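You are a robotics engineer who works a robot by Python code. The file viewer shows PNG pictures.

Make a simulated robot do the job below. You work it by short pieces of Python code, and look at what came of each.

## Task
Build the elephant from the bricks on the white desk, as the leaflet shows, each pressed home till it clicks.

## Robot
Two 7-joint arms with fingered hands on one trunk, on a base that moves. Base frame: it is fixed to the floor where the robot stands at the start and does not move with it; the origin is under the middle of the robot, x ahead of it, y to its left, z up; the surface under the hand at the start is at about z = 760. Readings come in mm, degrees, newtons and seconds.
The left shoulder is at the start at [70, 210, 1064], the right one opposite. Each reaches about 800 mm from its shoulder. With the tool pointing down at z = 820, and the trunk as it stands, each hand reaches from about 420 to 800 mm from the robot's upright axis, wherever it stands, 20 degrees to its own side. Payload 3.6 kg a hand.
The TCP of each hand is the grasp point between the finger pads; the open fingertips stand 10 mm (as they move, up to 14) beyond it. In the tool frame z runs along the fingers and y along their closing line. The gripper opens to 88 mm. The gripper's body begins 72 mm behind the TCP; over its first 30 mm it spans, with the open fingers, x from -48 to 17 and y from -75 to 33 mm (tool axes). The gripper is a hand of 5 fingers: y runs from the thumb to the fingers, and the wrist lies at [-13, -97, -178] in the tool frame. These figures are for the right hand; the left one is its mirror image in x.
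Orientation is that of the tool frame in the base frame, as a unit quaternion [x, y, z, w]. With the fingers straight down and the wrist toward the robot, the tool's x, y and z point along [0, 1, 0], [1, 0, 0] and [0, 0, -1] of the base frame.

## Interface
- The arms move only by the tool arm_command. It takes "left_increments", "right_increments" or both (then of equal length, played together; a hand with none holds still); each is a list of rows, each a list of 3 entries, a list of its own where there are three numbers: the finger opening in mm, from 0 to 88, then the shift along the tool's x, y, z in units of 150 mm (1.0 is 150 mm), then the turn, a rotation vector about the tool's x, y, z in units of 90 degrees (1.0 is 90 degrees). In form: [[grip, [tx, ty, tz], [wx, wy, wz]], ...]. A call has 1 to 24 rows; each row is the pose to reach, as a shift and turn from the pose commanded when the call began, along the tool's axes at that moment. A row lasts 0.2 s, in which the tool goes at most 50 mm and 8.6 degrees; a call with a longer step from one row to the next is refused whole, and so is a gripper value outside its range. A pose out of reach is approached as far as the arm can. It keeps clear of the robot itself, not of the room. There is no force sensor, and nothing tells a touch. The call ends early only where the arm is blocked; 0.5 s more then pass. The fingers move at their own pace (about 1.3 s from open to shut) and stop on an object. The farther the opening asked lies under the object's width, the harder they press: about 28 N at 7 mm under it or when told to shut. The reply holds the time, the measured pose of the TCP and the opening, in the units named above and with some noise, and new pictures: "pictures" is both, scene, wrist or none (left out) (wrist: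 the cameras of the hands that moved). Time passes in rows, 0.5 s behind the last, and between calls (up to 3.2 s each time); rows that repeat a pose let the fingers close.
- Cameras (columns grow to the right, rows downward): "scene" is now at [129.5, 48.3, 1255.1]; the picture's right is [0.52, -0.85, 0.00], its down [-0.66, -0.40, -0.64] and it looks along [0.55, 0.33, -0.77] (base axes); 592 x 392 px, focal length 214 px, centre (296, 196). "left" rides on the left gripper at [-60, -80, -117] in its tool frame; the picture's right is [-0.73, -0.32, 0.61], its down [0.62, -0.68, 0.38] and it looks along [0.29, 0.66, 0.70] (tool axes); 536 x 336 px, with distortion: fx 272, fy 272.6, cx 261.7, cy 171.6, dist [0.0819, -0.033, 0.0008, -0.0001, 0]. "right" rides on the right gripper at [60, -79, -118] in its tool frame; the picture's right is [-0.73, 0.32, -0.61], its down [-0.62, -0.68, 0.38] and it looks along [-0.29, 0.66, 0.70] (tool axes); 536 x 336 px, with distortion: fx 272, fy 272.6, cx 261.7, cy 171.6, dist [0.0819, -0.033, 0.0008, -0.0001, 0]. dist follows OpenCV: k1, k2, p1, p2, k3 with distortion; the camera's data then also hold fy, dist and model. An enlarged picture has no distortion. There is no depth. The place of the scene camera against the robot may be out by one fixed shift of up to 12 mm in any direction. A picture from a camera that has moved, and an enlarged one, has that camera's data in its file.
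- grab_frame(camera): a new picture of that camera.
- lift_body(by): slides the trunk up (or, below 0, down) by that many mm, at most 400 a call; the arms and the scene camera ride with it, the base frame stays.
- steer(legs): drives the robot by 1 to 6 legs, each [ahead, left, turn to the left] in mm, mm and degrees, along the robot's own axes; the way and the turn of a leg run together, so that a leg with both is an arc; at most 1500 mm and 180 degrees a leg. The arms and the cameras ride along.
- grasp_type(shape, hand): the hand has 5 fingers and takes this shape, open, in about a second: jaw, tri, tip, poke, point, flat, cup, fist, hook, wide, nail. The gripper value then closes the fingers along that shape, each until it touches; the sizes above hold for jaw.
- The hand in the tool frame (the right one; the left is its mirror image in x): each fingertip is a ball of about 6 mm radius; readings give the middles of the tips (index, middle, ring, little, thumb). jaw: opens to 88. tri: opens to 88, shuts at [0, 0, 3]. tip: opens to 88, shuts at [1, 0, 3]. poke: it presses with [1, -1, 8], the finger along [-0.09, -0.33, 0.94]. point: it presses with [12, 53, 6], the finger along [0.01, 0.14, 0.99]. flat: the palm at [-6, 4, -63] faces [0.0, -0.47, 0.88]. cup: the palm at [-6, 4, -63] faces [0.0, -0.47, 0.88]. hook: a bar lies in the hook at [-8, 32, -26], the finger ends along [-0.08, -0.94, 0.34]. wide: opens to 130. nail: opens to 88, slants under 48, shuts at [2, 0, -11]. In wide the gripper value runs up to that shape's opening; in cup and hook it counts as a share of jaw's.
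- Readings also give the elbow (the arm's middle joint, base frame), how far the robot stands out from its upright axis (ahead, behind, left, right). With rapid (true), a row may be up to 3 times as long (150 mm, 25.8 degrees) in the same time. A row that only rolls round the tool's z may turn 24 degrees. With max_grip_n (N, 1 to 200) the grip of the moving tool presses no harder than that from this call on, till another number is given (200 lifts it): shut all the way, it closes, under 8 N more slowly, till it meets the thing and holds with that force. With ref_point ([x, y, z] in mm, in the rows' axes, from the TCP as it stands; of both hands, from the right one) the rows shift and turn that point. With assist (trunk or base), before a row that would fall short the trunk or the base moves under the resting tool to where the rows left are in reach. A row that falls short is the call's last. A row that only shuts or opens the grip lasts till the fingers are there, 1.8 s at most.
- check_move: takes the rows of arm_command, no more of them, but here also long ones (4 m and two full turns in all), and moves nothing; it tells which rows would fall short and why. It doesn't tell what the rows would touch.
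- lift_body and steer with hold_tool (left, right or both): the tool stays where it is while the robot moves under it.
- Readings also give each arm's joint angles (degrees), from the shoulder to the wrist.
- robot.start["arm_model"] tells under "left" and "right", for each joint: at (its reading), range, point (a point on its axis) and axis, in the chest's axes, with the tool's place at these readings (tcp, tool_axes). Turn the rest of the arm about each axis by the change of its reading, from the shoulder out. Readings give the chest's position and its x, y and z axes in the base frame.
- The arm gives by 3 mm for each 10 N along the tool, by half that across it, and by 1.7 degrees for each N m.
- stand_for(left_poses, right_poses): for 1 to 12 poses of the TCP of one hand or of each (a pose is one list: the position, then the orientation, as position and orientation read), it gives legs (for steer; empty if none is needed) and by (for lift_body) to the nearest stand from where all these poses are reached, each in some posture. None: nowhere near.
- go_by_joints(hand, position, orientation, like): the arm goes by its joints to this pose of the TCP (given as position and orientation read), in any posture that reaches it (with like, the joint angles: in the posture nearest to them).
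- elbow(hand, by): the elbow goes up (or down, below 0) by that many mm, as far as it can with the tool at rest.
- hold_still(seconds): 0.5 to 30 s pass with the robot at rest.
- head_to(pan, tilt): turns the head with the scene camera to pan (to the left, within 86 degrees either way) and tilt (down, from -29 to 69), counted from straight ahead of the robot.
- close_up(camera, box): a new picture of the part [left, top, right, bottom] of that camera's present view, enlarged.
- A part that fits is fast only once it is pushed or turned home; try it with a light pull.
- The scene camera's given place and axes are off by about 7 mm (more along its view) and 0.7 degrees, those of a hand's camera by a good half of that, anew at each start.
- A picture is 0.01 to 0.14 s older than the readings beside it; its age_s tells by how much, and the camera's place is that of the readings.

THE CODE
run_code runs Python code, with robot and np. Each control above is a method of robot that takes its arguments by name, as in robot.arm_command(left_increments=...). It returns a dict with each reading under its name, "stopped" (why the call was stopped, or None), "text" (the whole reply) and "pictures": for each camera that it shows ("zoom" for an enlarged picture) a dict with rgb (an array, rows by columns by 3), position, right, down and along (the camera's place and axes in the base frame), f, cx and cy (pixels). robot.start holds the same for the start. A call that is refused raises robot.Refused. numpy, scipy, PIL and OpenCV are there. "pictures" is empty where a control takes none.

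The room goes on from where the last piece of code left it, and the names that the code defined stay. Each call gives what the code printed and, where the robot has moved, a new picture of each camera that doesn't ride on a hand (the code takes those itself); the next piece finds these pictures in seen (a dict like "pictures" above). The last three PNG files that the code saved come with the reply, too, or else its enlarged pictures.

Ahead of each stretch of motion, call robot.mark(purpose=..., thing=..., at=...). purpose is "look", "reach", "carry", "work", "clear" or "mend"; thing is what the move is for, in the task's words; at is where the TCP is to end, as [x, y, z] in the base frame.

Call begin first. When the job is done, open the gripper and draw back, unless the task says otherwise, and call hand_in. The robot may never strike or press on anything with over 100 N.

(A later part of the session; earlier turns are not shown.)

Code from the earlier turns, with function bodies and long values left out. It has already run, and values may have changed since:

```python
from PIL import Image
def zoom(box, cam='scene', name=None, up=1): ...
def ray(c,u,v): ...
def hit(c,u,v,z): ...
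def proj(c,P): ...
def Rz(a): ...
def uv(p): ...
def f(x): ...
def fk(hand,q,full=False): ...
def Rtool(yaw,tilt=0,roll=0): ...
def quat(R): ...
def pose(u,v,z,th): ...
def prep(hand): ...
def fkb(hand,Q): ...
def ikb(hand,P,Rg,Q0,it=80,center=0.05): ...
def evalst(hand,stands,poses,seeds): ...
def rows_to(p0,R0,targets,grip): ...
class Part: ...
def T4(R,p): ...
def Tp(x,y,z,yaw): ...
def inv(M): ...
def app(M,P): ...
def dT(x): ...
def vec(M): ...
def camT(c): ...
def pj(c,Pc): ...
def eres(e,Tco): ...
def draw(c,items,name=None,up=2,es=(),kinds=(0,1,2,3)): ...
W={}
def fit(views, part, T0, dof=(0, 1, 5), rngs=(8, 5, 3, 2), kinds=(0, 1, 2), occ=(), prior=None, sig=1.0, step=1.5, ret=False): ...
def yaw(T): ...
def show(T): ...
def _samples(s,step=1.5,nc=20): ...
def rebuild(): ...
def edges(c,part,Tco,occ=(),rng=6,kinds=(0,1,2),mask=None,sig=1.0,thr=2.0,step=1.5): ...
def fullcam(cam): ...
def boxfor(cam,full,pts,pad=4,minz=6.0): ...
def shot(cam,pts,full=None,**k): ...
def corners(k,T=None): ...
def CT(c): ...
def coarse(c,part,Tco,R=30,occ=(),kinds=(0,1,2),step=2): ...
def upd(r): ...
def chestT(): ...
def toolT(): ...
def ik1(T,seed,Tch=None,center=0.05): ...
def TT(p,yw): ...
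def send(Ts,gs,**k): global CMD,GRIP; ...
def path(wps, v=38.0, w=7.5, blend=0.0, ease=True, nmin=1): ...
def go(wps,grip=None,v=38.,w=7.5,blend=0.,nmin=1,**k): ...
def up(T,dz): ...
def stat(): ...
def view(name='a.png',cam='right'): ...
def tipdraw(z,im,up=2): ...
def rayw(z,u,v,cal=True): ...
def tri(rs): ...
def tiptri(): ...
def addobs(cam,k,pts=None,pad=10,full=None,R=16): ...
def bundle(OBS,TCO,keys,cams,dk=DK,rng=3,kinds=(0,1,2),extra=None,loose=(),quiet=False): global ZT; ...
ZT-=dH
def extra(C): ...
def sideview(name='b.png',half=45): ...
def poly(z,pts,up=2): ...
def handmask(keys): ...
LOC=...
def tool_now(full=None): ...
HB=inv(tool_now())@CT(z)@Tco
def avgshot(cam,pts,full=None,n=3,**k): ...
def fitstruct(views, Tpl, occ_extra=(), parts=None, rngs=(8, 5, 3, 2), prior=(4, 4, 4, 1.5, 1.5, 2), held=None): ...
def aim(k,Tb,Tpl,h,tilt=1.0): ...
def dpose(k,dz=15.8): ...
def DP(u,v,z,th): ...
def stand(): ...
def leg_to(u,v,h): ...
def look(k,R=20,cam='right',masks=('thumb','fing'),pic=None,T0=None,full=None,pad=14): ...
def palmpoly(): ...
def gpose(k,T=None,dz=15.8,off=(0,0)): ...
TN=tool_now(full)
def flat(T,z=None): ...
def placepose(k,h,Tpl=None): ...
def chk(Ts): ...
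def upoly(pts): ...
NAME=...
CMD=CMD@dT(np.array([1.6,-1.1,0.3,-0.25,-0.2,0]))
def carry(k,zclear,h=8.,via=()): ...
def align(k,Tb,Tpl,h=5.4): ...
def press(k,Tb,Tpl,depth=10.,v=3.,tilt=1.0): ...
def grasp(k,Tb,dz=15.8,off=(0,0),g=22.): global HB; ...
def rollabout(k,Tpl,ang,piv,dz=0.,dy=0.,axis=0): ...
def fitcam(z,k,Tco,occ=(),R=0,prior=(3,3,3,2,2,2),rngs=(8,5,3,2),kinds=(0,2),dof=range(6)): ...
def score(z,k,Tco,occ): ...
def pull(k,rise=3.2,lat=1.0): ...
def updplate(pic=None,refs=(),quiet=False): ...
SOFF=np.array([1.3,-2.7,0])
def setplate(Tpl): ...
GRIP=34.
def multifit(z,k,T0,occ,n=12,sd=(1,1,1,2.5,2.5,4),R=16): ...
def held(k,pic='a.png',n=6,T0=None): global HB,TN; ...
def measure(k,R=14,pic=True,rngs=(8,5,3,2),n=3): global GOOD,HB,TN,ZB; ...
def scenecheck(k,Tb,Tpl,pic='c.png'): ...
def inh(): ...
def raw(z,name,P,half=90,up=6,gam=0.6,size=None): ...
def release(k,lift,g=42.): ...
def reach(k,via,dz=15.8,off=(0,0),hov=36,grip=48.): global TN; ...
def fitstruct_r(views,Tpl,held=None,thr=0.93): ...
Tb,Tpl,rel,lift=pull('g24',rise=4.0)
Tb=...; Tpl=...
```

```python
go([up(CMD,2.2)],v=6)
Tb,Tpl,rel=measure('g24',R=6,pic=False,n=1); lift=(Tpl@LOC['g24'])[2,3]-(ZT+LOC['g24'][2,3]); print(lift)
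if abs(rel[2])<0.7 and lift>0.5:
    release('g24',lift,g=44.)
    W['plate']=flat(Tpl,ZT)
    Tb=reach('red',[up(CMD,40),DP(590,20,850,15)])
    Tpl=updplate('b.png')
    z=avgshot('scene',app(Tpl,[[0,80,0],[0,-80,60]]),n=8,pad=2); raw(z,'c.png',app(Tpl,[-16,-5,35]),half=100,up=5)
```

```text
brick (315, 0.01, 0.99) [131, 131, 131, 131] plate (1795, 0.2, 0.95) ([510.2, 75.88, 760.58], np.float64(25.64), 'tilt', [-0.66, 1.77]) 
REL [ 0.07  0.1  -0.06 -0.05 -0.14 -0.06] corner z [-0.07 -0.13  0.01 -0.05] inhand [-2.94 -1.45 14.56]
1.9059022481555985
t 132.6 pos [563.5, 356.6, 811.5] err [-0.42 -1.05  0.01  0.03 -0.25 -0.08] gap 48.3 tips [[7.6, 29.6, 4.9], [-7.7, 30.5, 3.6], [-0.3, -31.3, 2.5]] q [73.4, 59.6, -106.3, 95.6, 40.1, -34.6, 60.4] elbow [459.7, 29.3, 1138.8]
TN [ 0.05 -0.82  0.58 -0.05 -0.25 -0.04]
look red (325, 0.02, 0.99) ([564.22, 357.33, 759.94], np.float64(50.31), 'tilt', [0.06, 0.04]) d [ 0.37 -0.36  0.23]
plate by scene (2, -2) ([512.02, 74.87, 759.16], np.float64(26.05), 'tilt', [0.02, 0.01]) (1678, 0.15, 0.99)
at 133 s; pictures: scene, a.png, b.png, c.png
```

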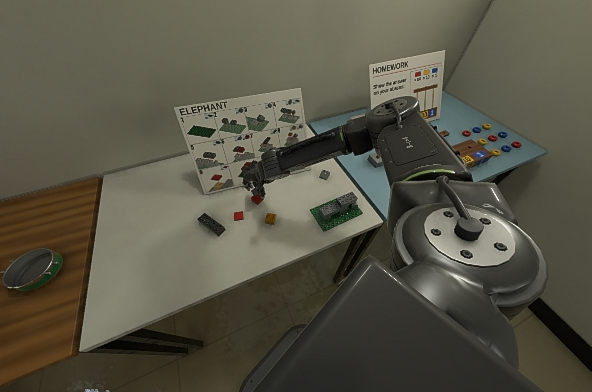

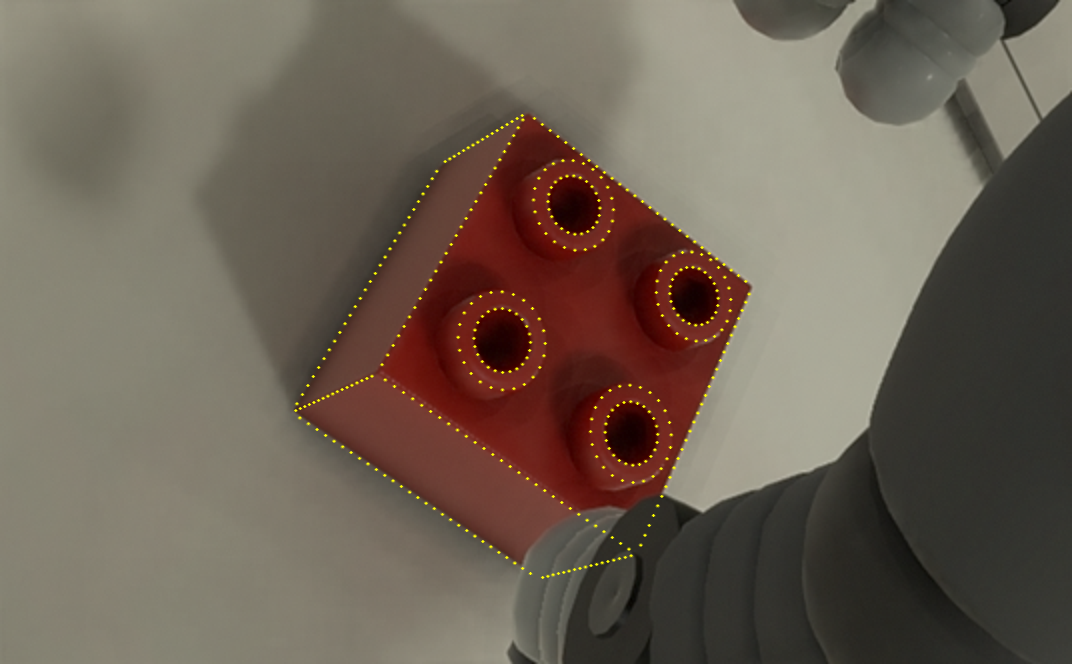

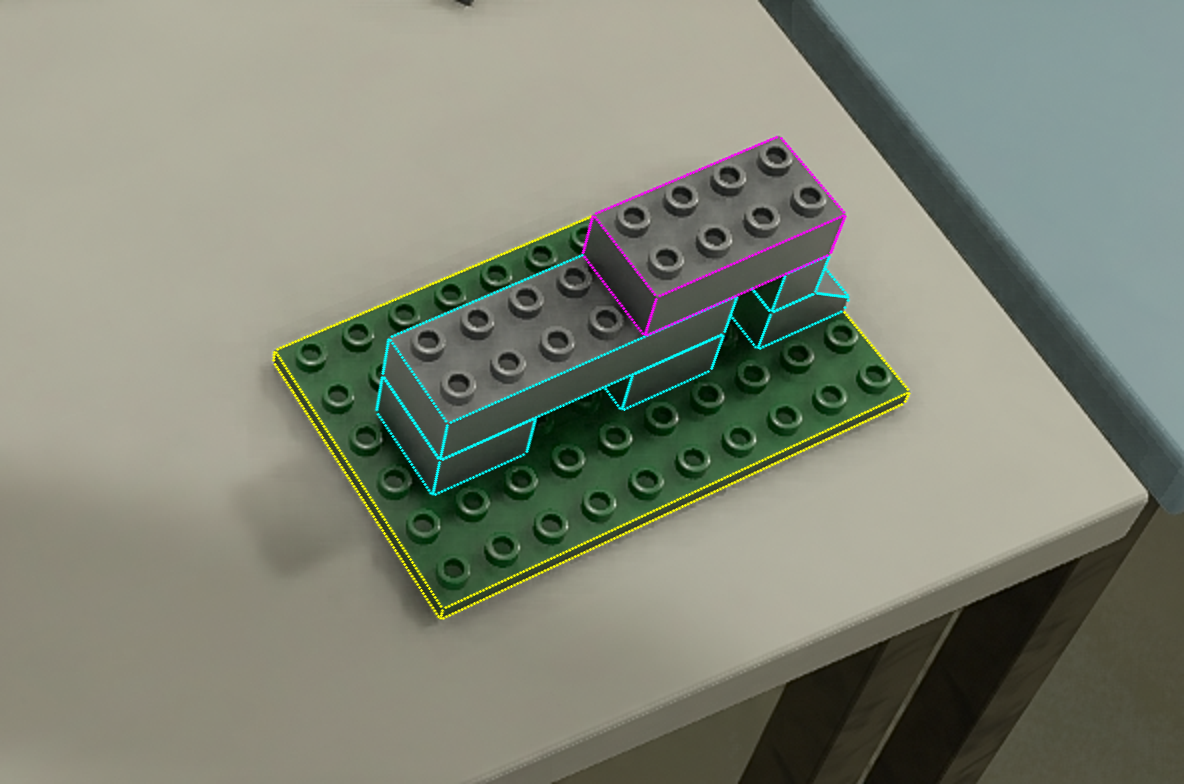

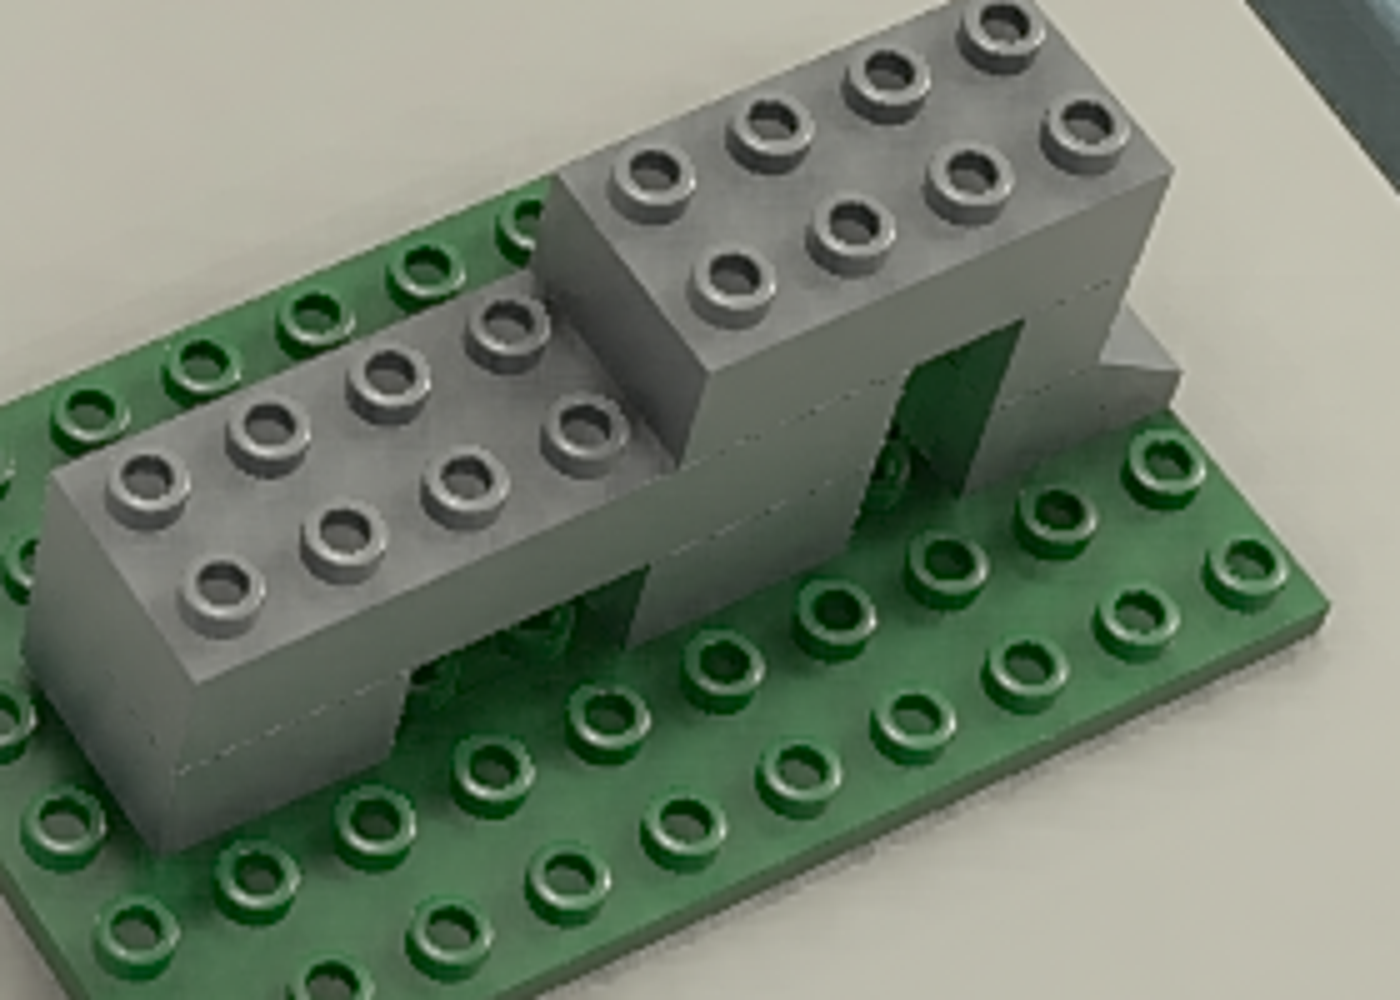

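```python
def carry(k,zclear,h=8.,via=(),dxy=(0,0)):
    Tp_=W['plate']@LOC[k]@Tp(dxy[0],dxy[1],h,0)@inv(HB); robot.mark(purpose='carry',thing=NAME[k],at=placepose(k,0)[:3,3].tolist())
    zt_=ZT+zclear+HB[2,3]
    A=up(CMD,0.7*(zt_-CMD[2,3])) if not len(via) else via[0]
    B=up(Tp_,max(zt_-Tp_[2,3],18))
    wp=[A]+list(via[1:])+[B,Tp_]
    if not chk(wp): return None
    c0=CMD; T1=path(wp[:-1],v=34,blend=0.5)
    globals()['CMD']=B; T2=path([Tp_],v=12); globals()['CMD']=c0
    Ts=T1+T2+[Tp_]; send(Ts,[GRIP]*len(Ts)); stat()
    out=measure(k,R=10); print('TN',np.round(vec(inv(CMD)@TN),2)); return out
setplate(Tpl)
G=grasp('red',Tb,dz=15.8,g=22.)
held('red',pic=None,n=3)
Tb,Tpl,rel=carry('red',82,h=8,dxy=(0,4))
```

```text
t 135.4 pos [564.6, 357.5, 775.8] err [-0.13 -0.45  0.52 -0.08 -0.22 -0.07] gap 22.7 tips [[6.9, 19.1, 3.3], [-7.1, 19.0, 2.5], [-0.4, -19.6, 2.1]] q [68.2, 56.7, -105.2, 90.4, 35.7, -31.3, 63.2] elbow [457.7, 38.4, 1118.9]
multi [96, 96, 96]
held (270, 0.08, 0.99) [ 0.04 -1.65 16.01] rot [ 0.52 -0.05  0.57]
t 138.9 pos [503.8, 94.4, 829.1] err [-1.8  -0.34 -0.57 -0.03  0.16 -0.45] gap 25.0 tips [[6.9, 18.3, 3.9], [-7.6, 18.6, 3.0], [-0.5, -20.8, 2.4]] q [67.0, 103.8, -114.0, 126.0, 10.6, -34.8, 88.4] elbow [341.0, -163.6, 1200.7]
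brick (267, 0.0, 1.0) [97, 97, 97, 97] plate (1977, 0.24, 0.9) ([508.54, 78.89, 758.94], np.float64(26.01), 'tilt', [-0.06, 0.09]) 
REL [0.15 2.63 8.52 1.25 0.18 0.83] corner z [8.22 8.91 8.13 8.81] inhand [-0.18 -1.96 16.12]
TN [ 1.06 -0.94  0.15 -0.14  0.19 -0.27]
at 139 s; pictures: scene, a.png, b.png
```

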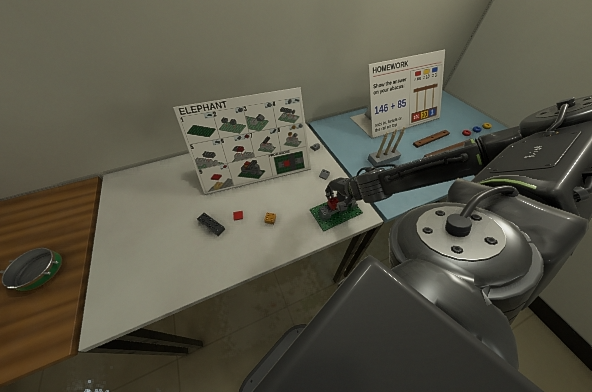

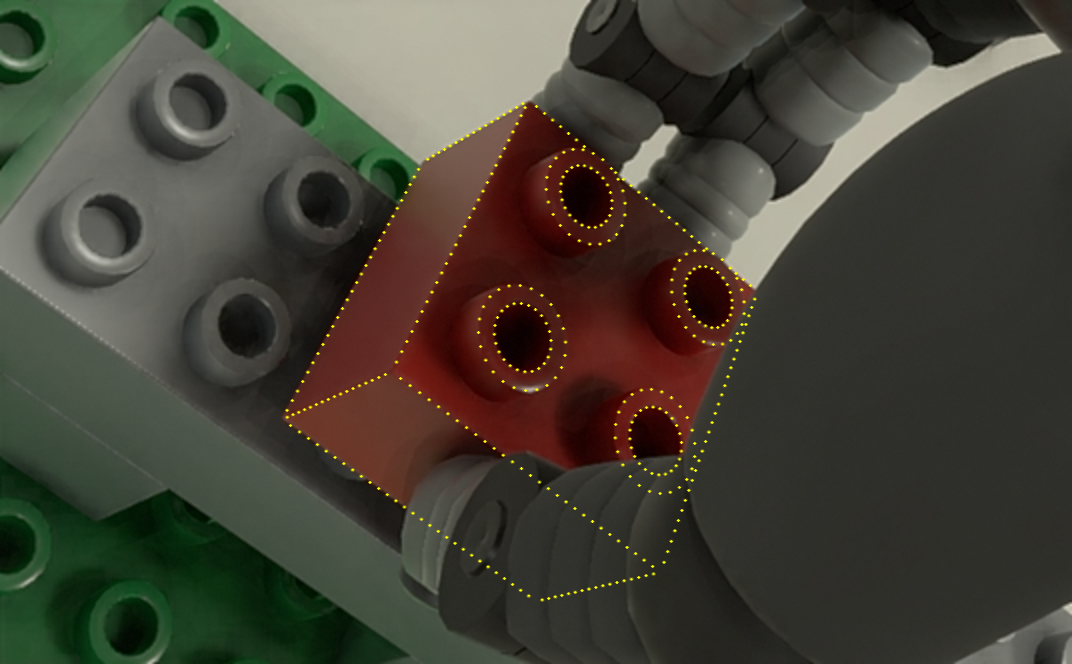

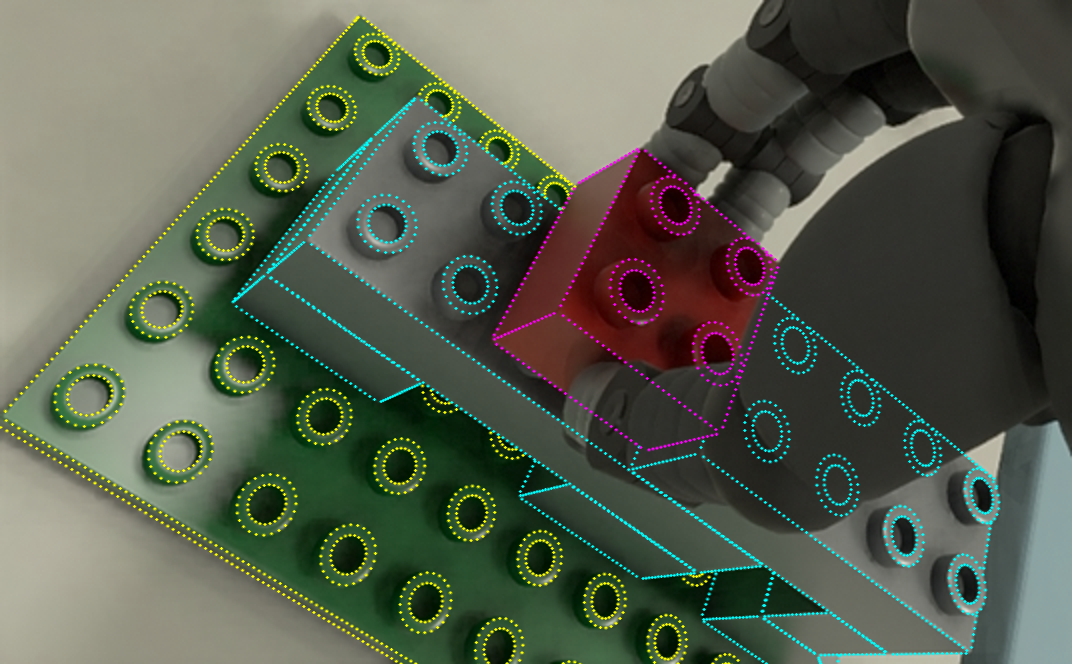

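```python
W['plate']=flat(Tpl,ZT)
Tb,Tpl,rel=align('red',Tb,Tpl)
def seam(Tb,ys=(8,),name='c.png',x=-16):
    ims=[]
    for y in ys:
        P=app(Tb,[x,y,0]); z=avgshot('right',app(Tb,np.array([[x,y-14,0],[x,y+14,0]])),n=6,pad=2); ims.append(raw(z,None,P,half=150,up=2))
    Image.fromarray(np.hstack([np.array(i) for i in ims])).save(name)
if GOOD and np.abs(rel[:2]).max()<1.0 and abs(rel[5])<1.8:
    Tb,Tpl,rel=press('red',Tb,Tpl,depth=10.5,tilt=0.7); seam(Tb)
```

```text
brick (267, 0.0, 0.99) [97, 97, 97, 97, 97, 23] plate (2001, 0.24, 0.91) ([509.5, 76.91, 758.94], np.float64(25.95), 'tilt', [-0.05, 0.15]) 
REL [-0.18  0.22  5.64 -0.5   0.53 -0.05] corner z [5.92 5.65 5.64 5.36] inhand [-0.32 -2.21 15.98]
TN [-0.78 -0.75  0.12  0.15  0.28 -0.05]
t 141.8 pos [503.4, 94.0, 817.9] err [ 0.51 -0.57 -8.59 -0.35  0.11  0.02] gap 26.8 tips [[6.9, 18.3, 3.9], [-8.1, 17.6, 2.1], [-0.6, -19.5, 1.6]] q [67.5, 101.6, -117.0, 124.5, 5.3, -36.2, 93.9] elbow [351.0, -158.6, 1197.3]
brick (262, 0.0, 0.99) [94, 94, 94, 94, 94, 94] plate (1912, 0.24, 0.9) ([510.34, 77.23, 759.86], np.float64(25.86), 'tilt', [-0.19, 0.07]) 
REL [-0.22  0.17  0.22 -0.05  0.26 -0.04] corner z [0.3  0.28 0.16 0.14] inhand [-0.9  -1.89 13.39]
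defl [-0.25 -0.43 -8.95 -0.49  0.11  0.07]
at 142 s; pictures: scene, a.png, b.png, c.png
```

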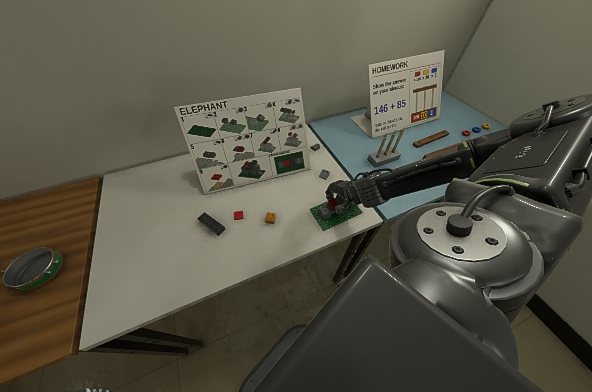

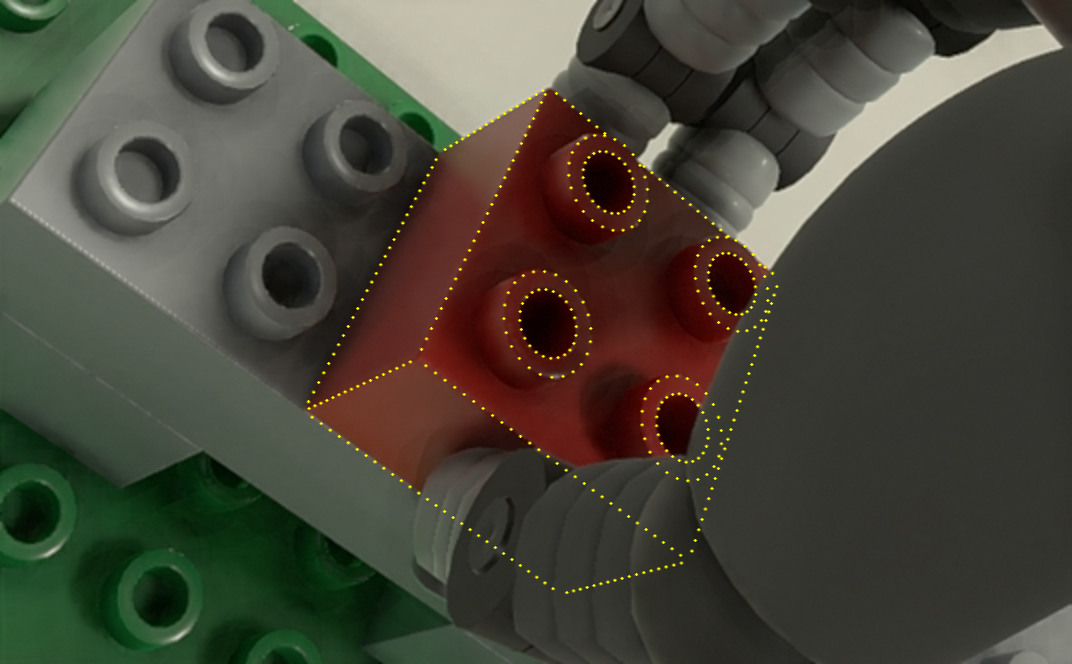

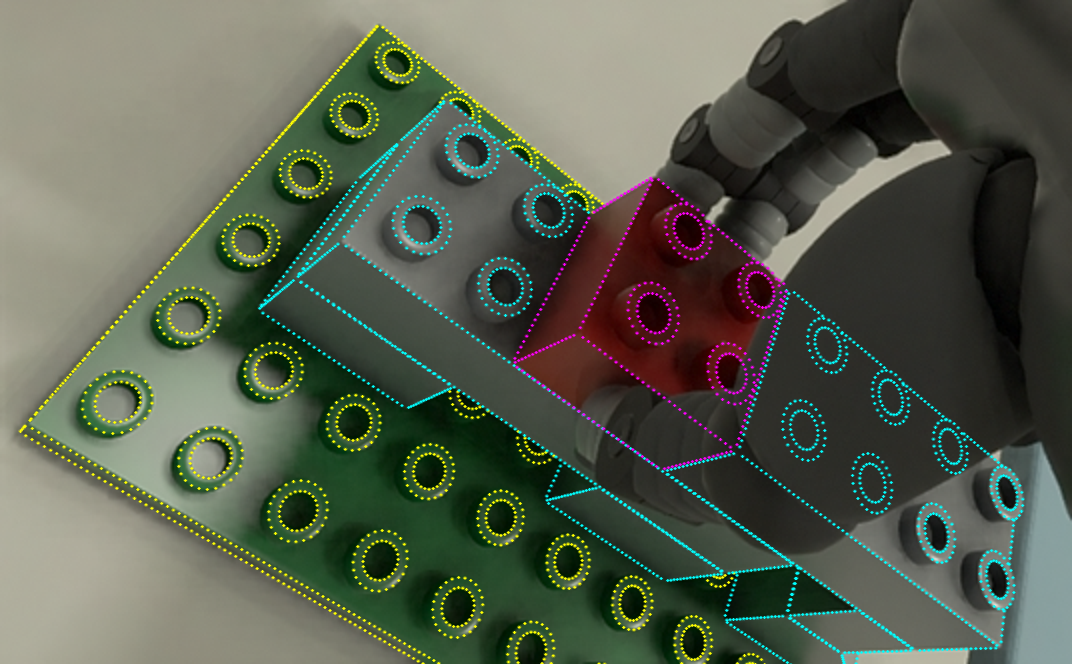

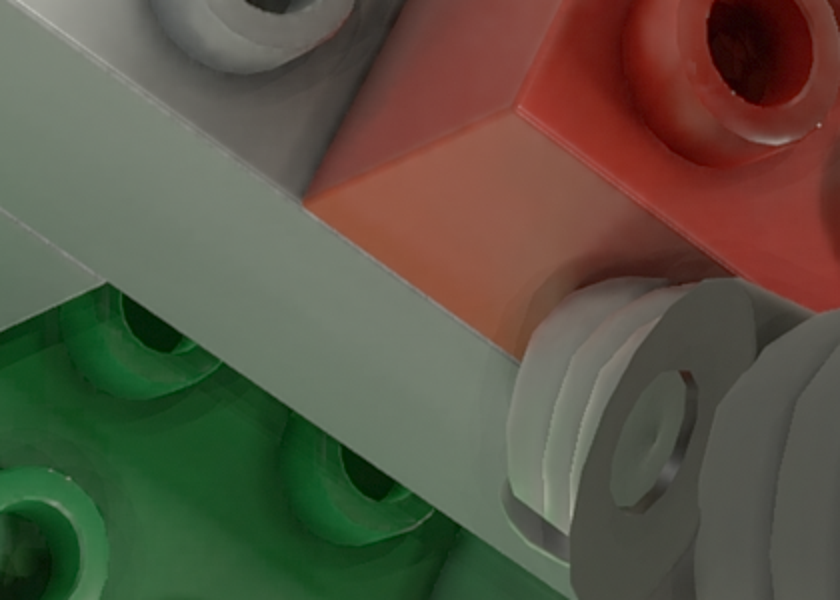

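```python
Tb,Tpl,rel,lift=pull('red',rise=4.8)
if abs(rel[2])<0.7 and lift>0.5:
    release('red',lift,g=44.)
    W['plate']=flat(Tpl,ZT)
    Tb=reach('s2',[up(CMD,36),DP(600,-140,850,25)],dz=12.8,off=(0,1.0))
    Tpl=updplate('b.png')
```

```text
brick (266, 0.0, 0.99) [96, 96, 96, 96, 96, 96] plate (1928, 0.24, 0.92) ([509.43, 78.49, 762.08], np.float64(25.39), 'tilt', [0.53, -1.44]) 
REL [-0.12  0.14  0.22 -0.01  0.13  0.04] corner z [0.25 0.25 0.18 0.18] inhand [-0.05 -2.09 15.89]
plate lifted under the brick by 2.78 defl [-0.69  0.2  -0.36 -0.09  0.26 -0.02]
t 148.0 pos [681.2, 102.7, 809.6] err [-0.56  0.01 -1.09  0.03  0.11 -0.3 ] gap 47.0 tips [[7.0, 29.4, 3.3], [-7.7, 30.4, 2.8], [-0.5, -31.6, 3.1]] q [48.2, 80.3, -82.7, 67.9, 136.6, -28.8, -60.7] elbow [415.3, -79.5, 1147.6]
TN [-0.48 -0.34 -0.36 -0.11  0.08 -0.13]
look s2 (282, 0.04, 0.99) ([680.8, 103.07, 758.28], np.float64(-120.85), 'tilt', [-0.34, -0.28]) d [ 0.94 -0.42 -1.43]
plate by scene (8, -2) ([511.65, 74.61, 759.32], np.float64(26.6), 'tilt', [0.0, 0.01]) (1743, 0.17, 0.99)
at 148 s; pictures: scene, a.png, b.png
```

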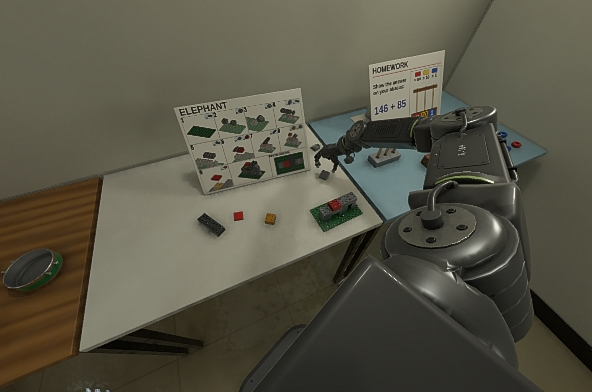

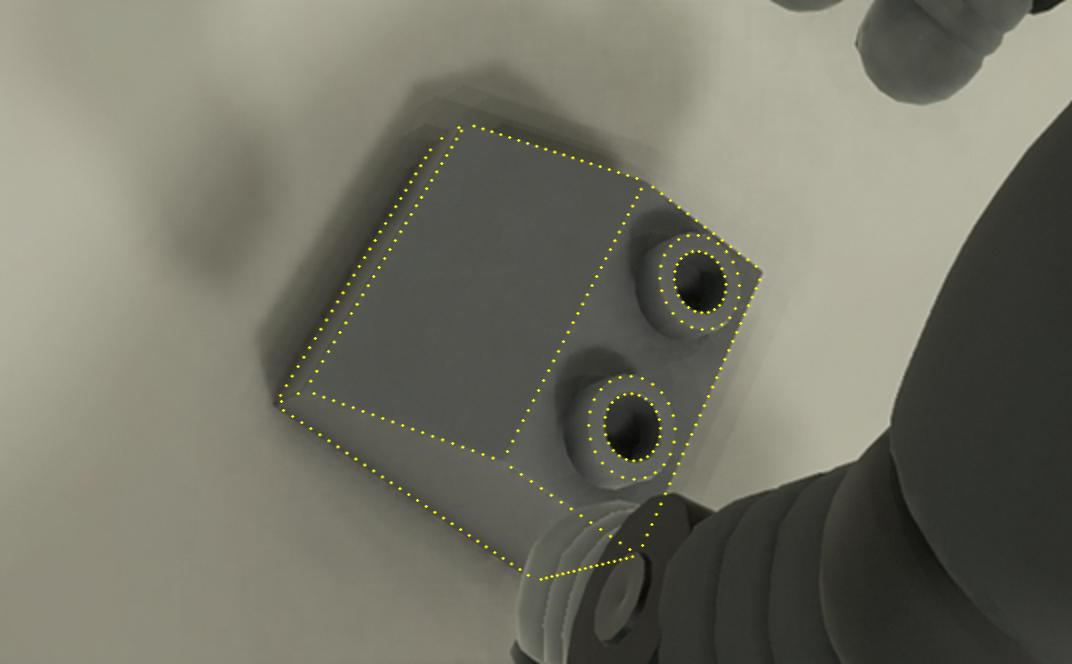

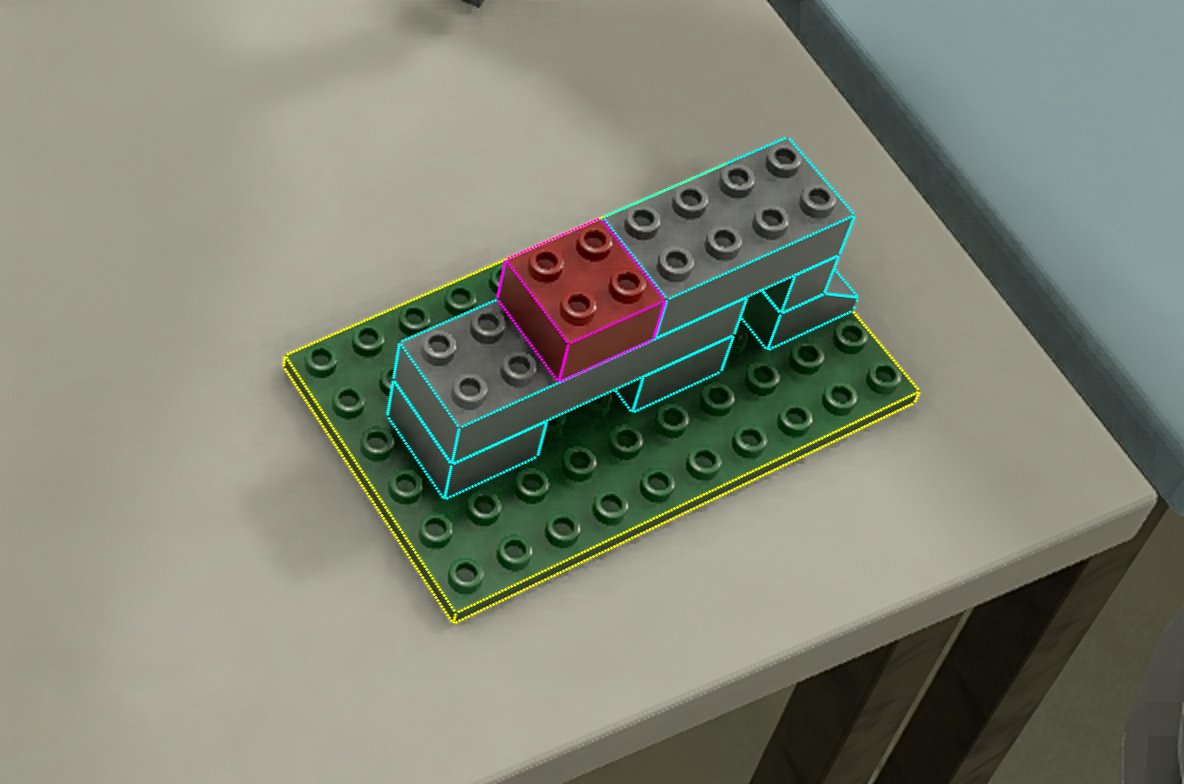

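```python
setplate(Tpl)
G=grasp('s2',Tb,dz=12.8,off=(0,1.0),g=22.)
held('s2',pic='c.png',n=3)
if abs(inh()).max()<6:
    Tb,Tpl,rel=carry('s2',85,h=8,dxy=(0,-4),via=[up(CMD,55),DP(600,-110,859,22)])
```

```text
t 150.4 pos [681.0, 103.0, 770.8] err [ 0.32 -0.3  -0.09  0.03  0.11 -0.36] gap 24.7 tips [[7.4, 20.5, 2.9], [-7.6, 18.8, 2.6], [-0.5, -19.1, 1.9]] q [42.3, 74.8, -79.8, 60.7, 143.4, -28.0, -69.1] elbow [417.7, -65.0, 1122.0]
multi [36, 36, 26]
held (225, 0.06, 1.0) [ 1.07 -0.42  9.73] rot [ 0.47 -1.49  1.66]
t 153.9 pos [487.4, 121.8, 822.4] err [-0.6  -0.99 -0.21  0.04 -0.01  0.01] gap 25.6 tips [[7.1, 19.0, 3.6], [-7.6, 18.8, 2.6], [-0.3, -19.6, 1.8]] q [60.1, 99.1, -109.6, 127.4, 5.6, -37.6, 95.6] elbow [357.1, -148.4, 1201.5]
brick (227, 0.0, 0.96) [47, 47, 47, 47] plate (1420, 0.23, 0.95) ([510.39, 77.48, 759.05], np.float64(26.56), 'tilt', [-0.19, 0.14]) 
REL [ 1.27 -2.72  8.07 -1.5  -0.35  1.06] corner z [8.39 7.57 8.57 7.75] inhand [ 1.21 -2.12  9.81]
TN [-1.07  0.41  0.65 -0.17 -0.03  0.05]
at 154 s; pictures: scene, c.png, a.png, b.png
```

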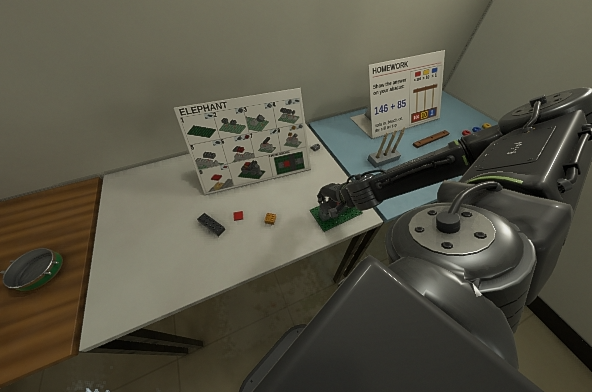

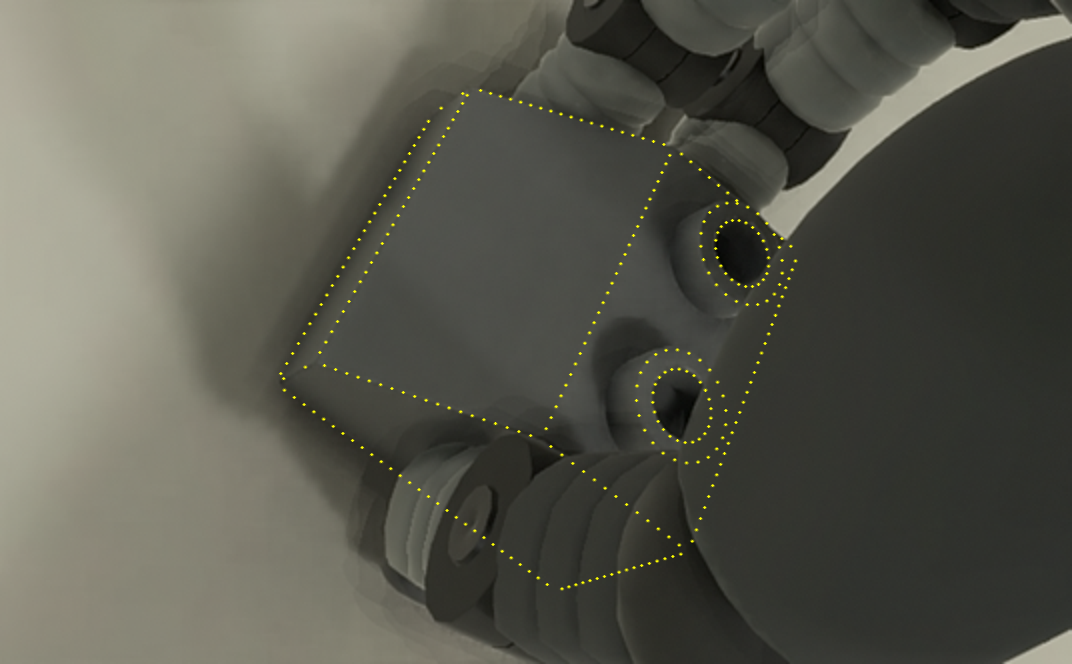

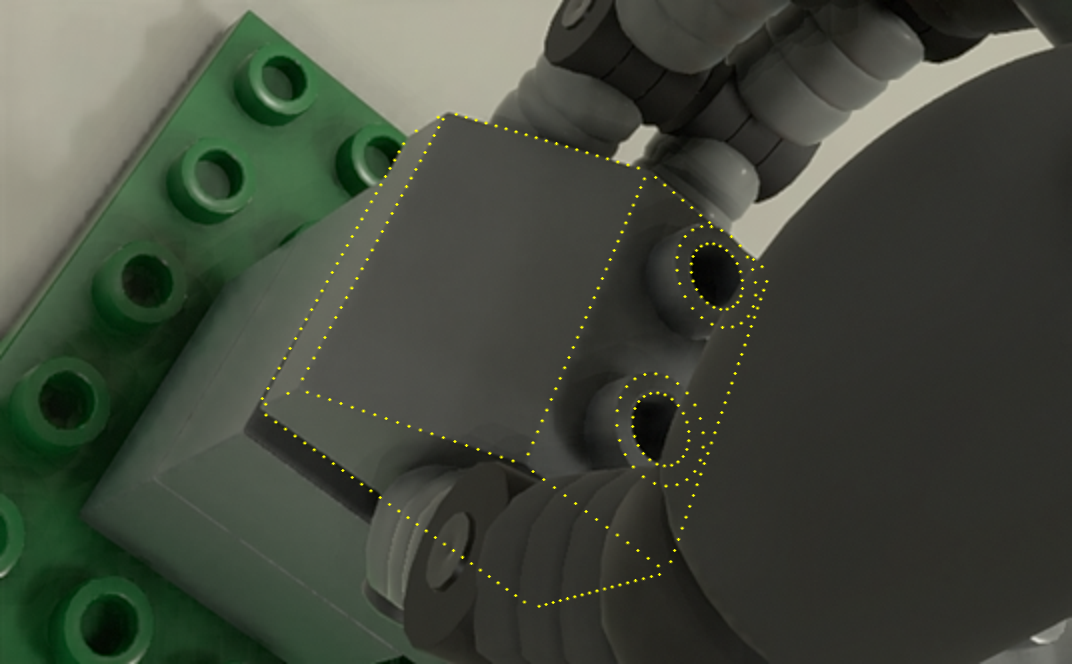

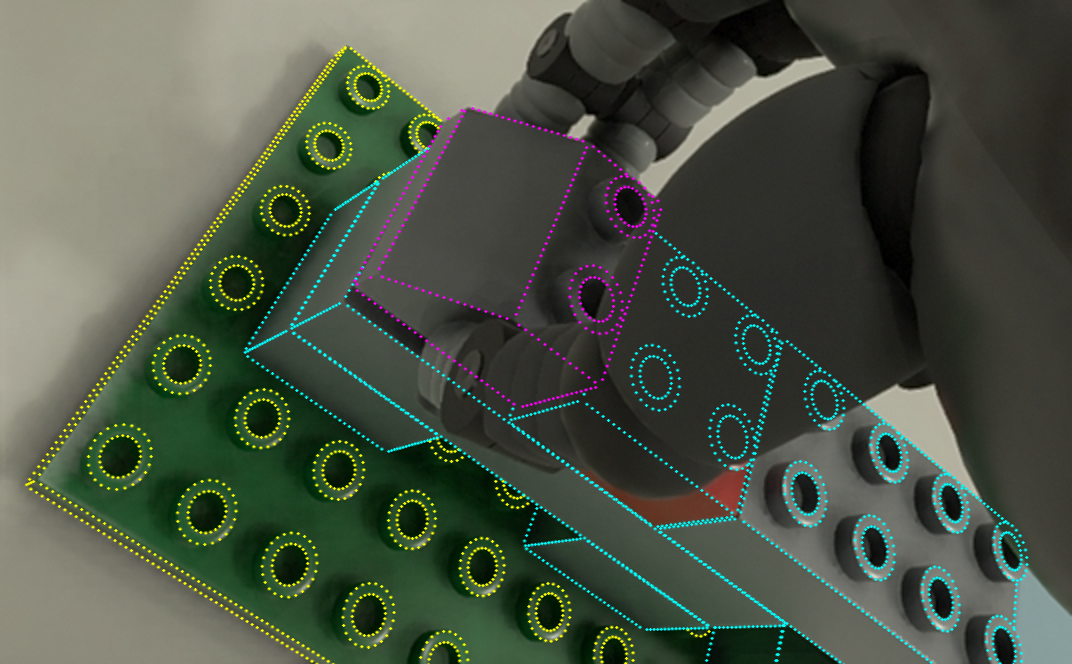

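```python
W['plate']=flat(Tpl,ZT)
Tb,Tpl,rel=align('s2',Tb,Tpl)
scenecheck('s2',Tb,Tpl)
```

```text
brick (228, 0.0, 0.95) [50, 50, 50, 50, 50, 23] plate (1470, 0.22, 0.96) ([508.94, 77.2, 759.69], np.float64(26.62), 'tilt', [-0.07, 0.15]) 
REL [-0.57 -0.78  5.57 -0.05  0.01  0.09] corner z [5.58 5.56 5.58 5.55] inhand [ 1.17 -2.14  9.77]
TN [ 0.08 -0.34 -0.16 -0.06  0.21 -0.1 ]
scene ([511.22, 74.71, 759.87], np.float64(26.67), 'tilt', [0.03, -0.11]) (1109, 0.24, 0.92)
at 155 s; pictures: scene, b.png, c.png
```

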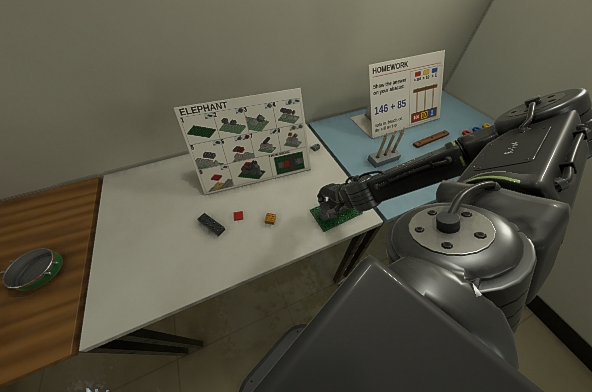

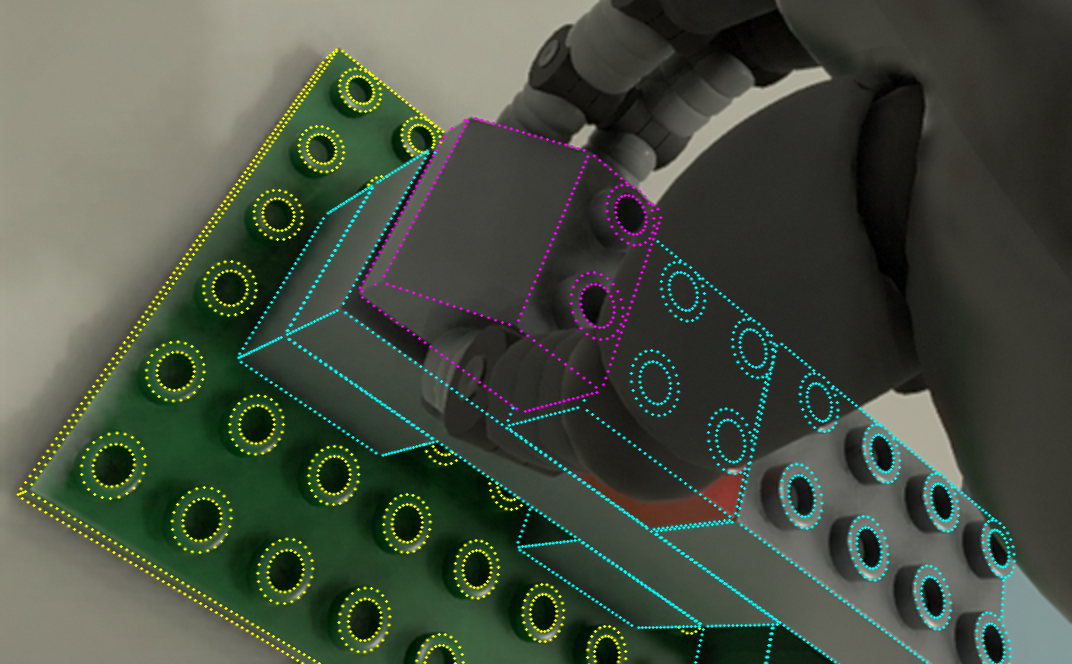

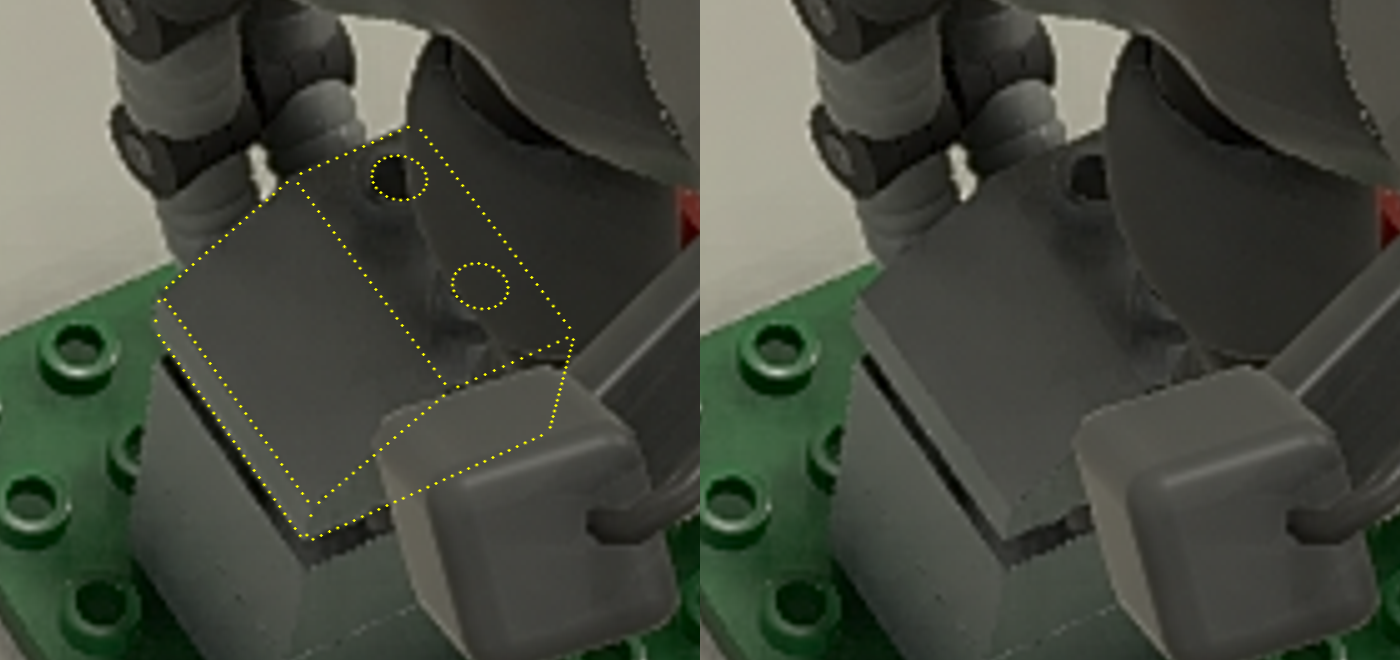

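```python
Tb,Tpl,rel=press('s2',Tb,Tpl,depth=10.5,tilt=0.7); seam(Tb,ys=(-10,),x=16)
```

```text
t 156.4 pos [488.9, 120.6, 810.4] err [ 0.89 -0.71 -6.91 -0.31  0.2  -0.12] gap 25.5 tips [[8.4, 17.7, 3.0], [-7.7, 17.0, 3.3], [-0.3, -19.6, 1.8]] q [59.5, 96.6, -111.3, 125.8, 1.3, -39.9, 100.0] elbow [366.8, -140.7, 1190.8]
brick (222, 0.0, 0.99) [59, 59, 59, 59, 59, 59] plate (1294, 0.23, 0.96) ([510.59, 76.22, 758.85], np.float64(26.54), 'tilt', [-0.08, 0.05]) 
REL [ 1.83 -1.07  2.17 -0.54 -1.48 -0.58] corner z [1.91 1.62 2.73 2.44] inhand [ 1.96 -3.09  3.66]
defl [-1.32 -0.01 -5.98 -0.5   0.2  -0.09]
at 156 s; pictures: scene, a.png, b.png, c.png
```

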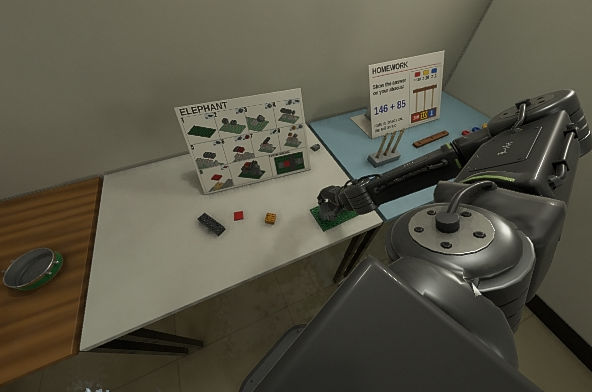

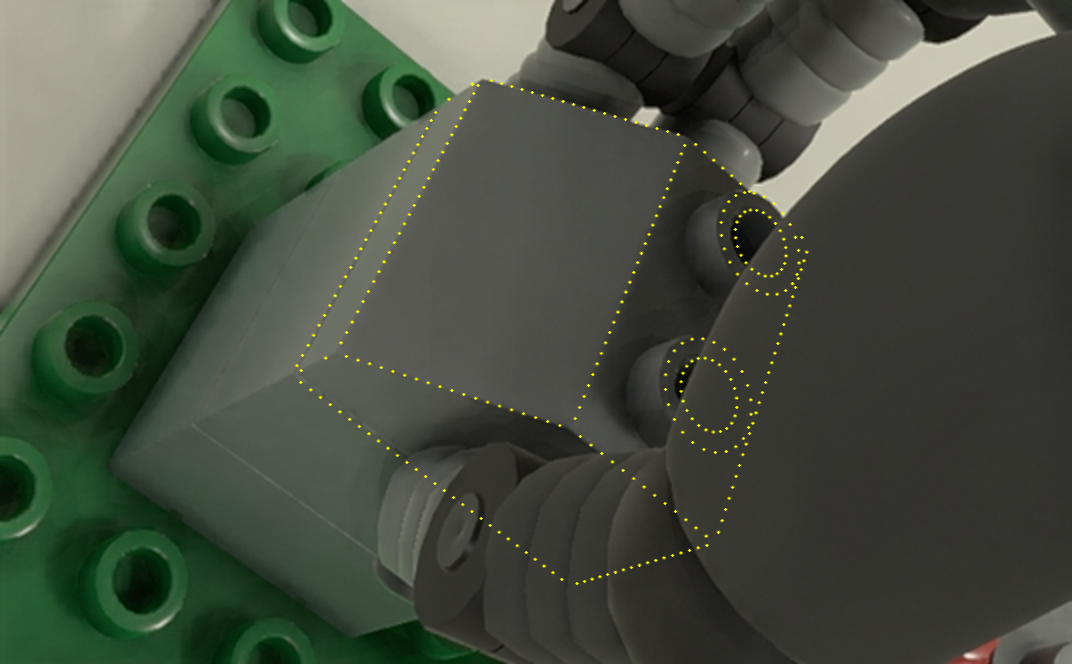

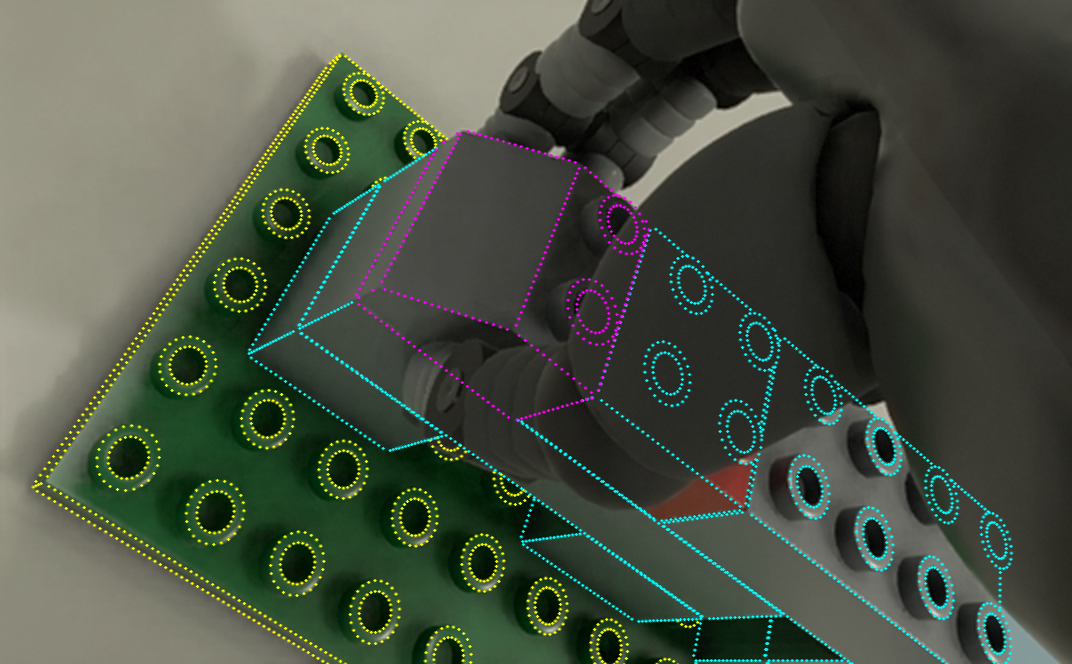

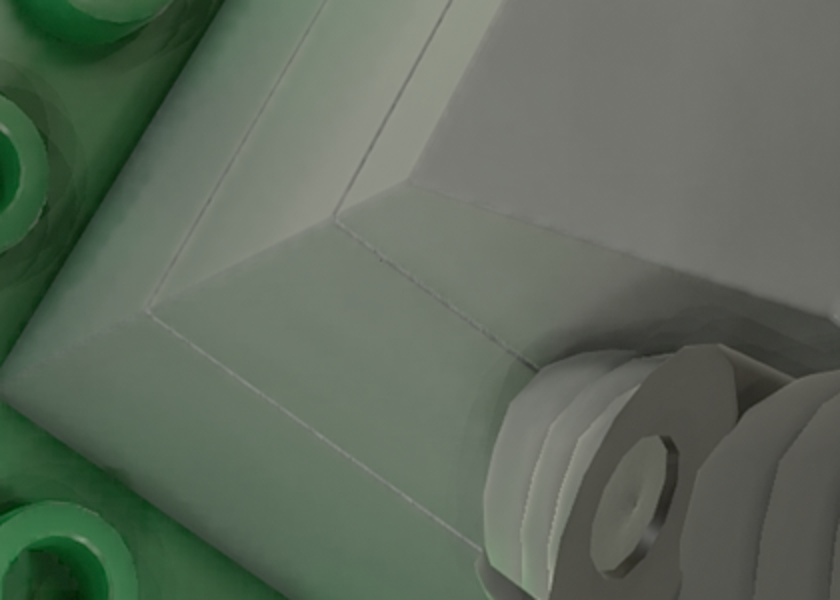

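```python
Ts_=Tpl@LOC['s2']
z=avgshot('right',app(Ts_,np.array([[16,-16,0],[16,-16,-19],[-16,-16,0]])),n=10,pad=2); raw(z,'a.png',app(Ts_,[12,-16,-6]),half=100,up=5)
z=avgshot('right',app(Tpl,np.array([[-16,-10,44.8],[-16,-30,44.8]])),n=10,pad=2); raw(z,'b.png',app(Tpl,[-16,-12,44.8]),half=100,up=5)
z=avgshot('scene',corners('s2',Ts_),n=8,pad=2); raw(z,'c.png',app(Ts_,[0,-10,0])+SOFF,half=60,up=8)
```

```text
at 156 s; pictures: a.png, b.png, c.png
```

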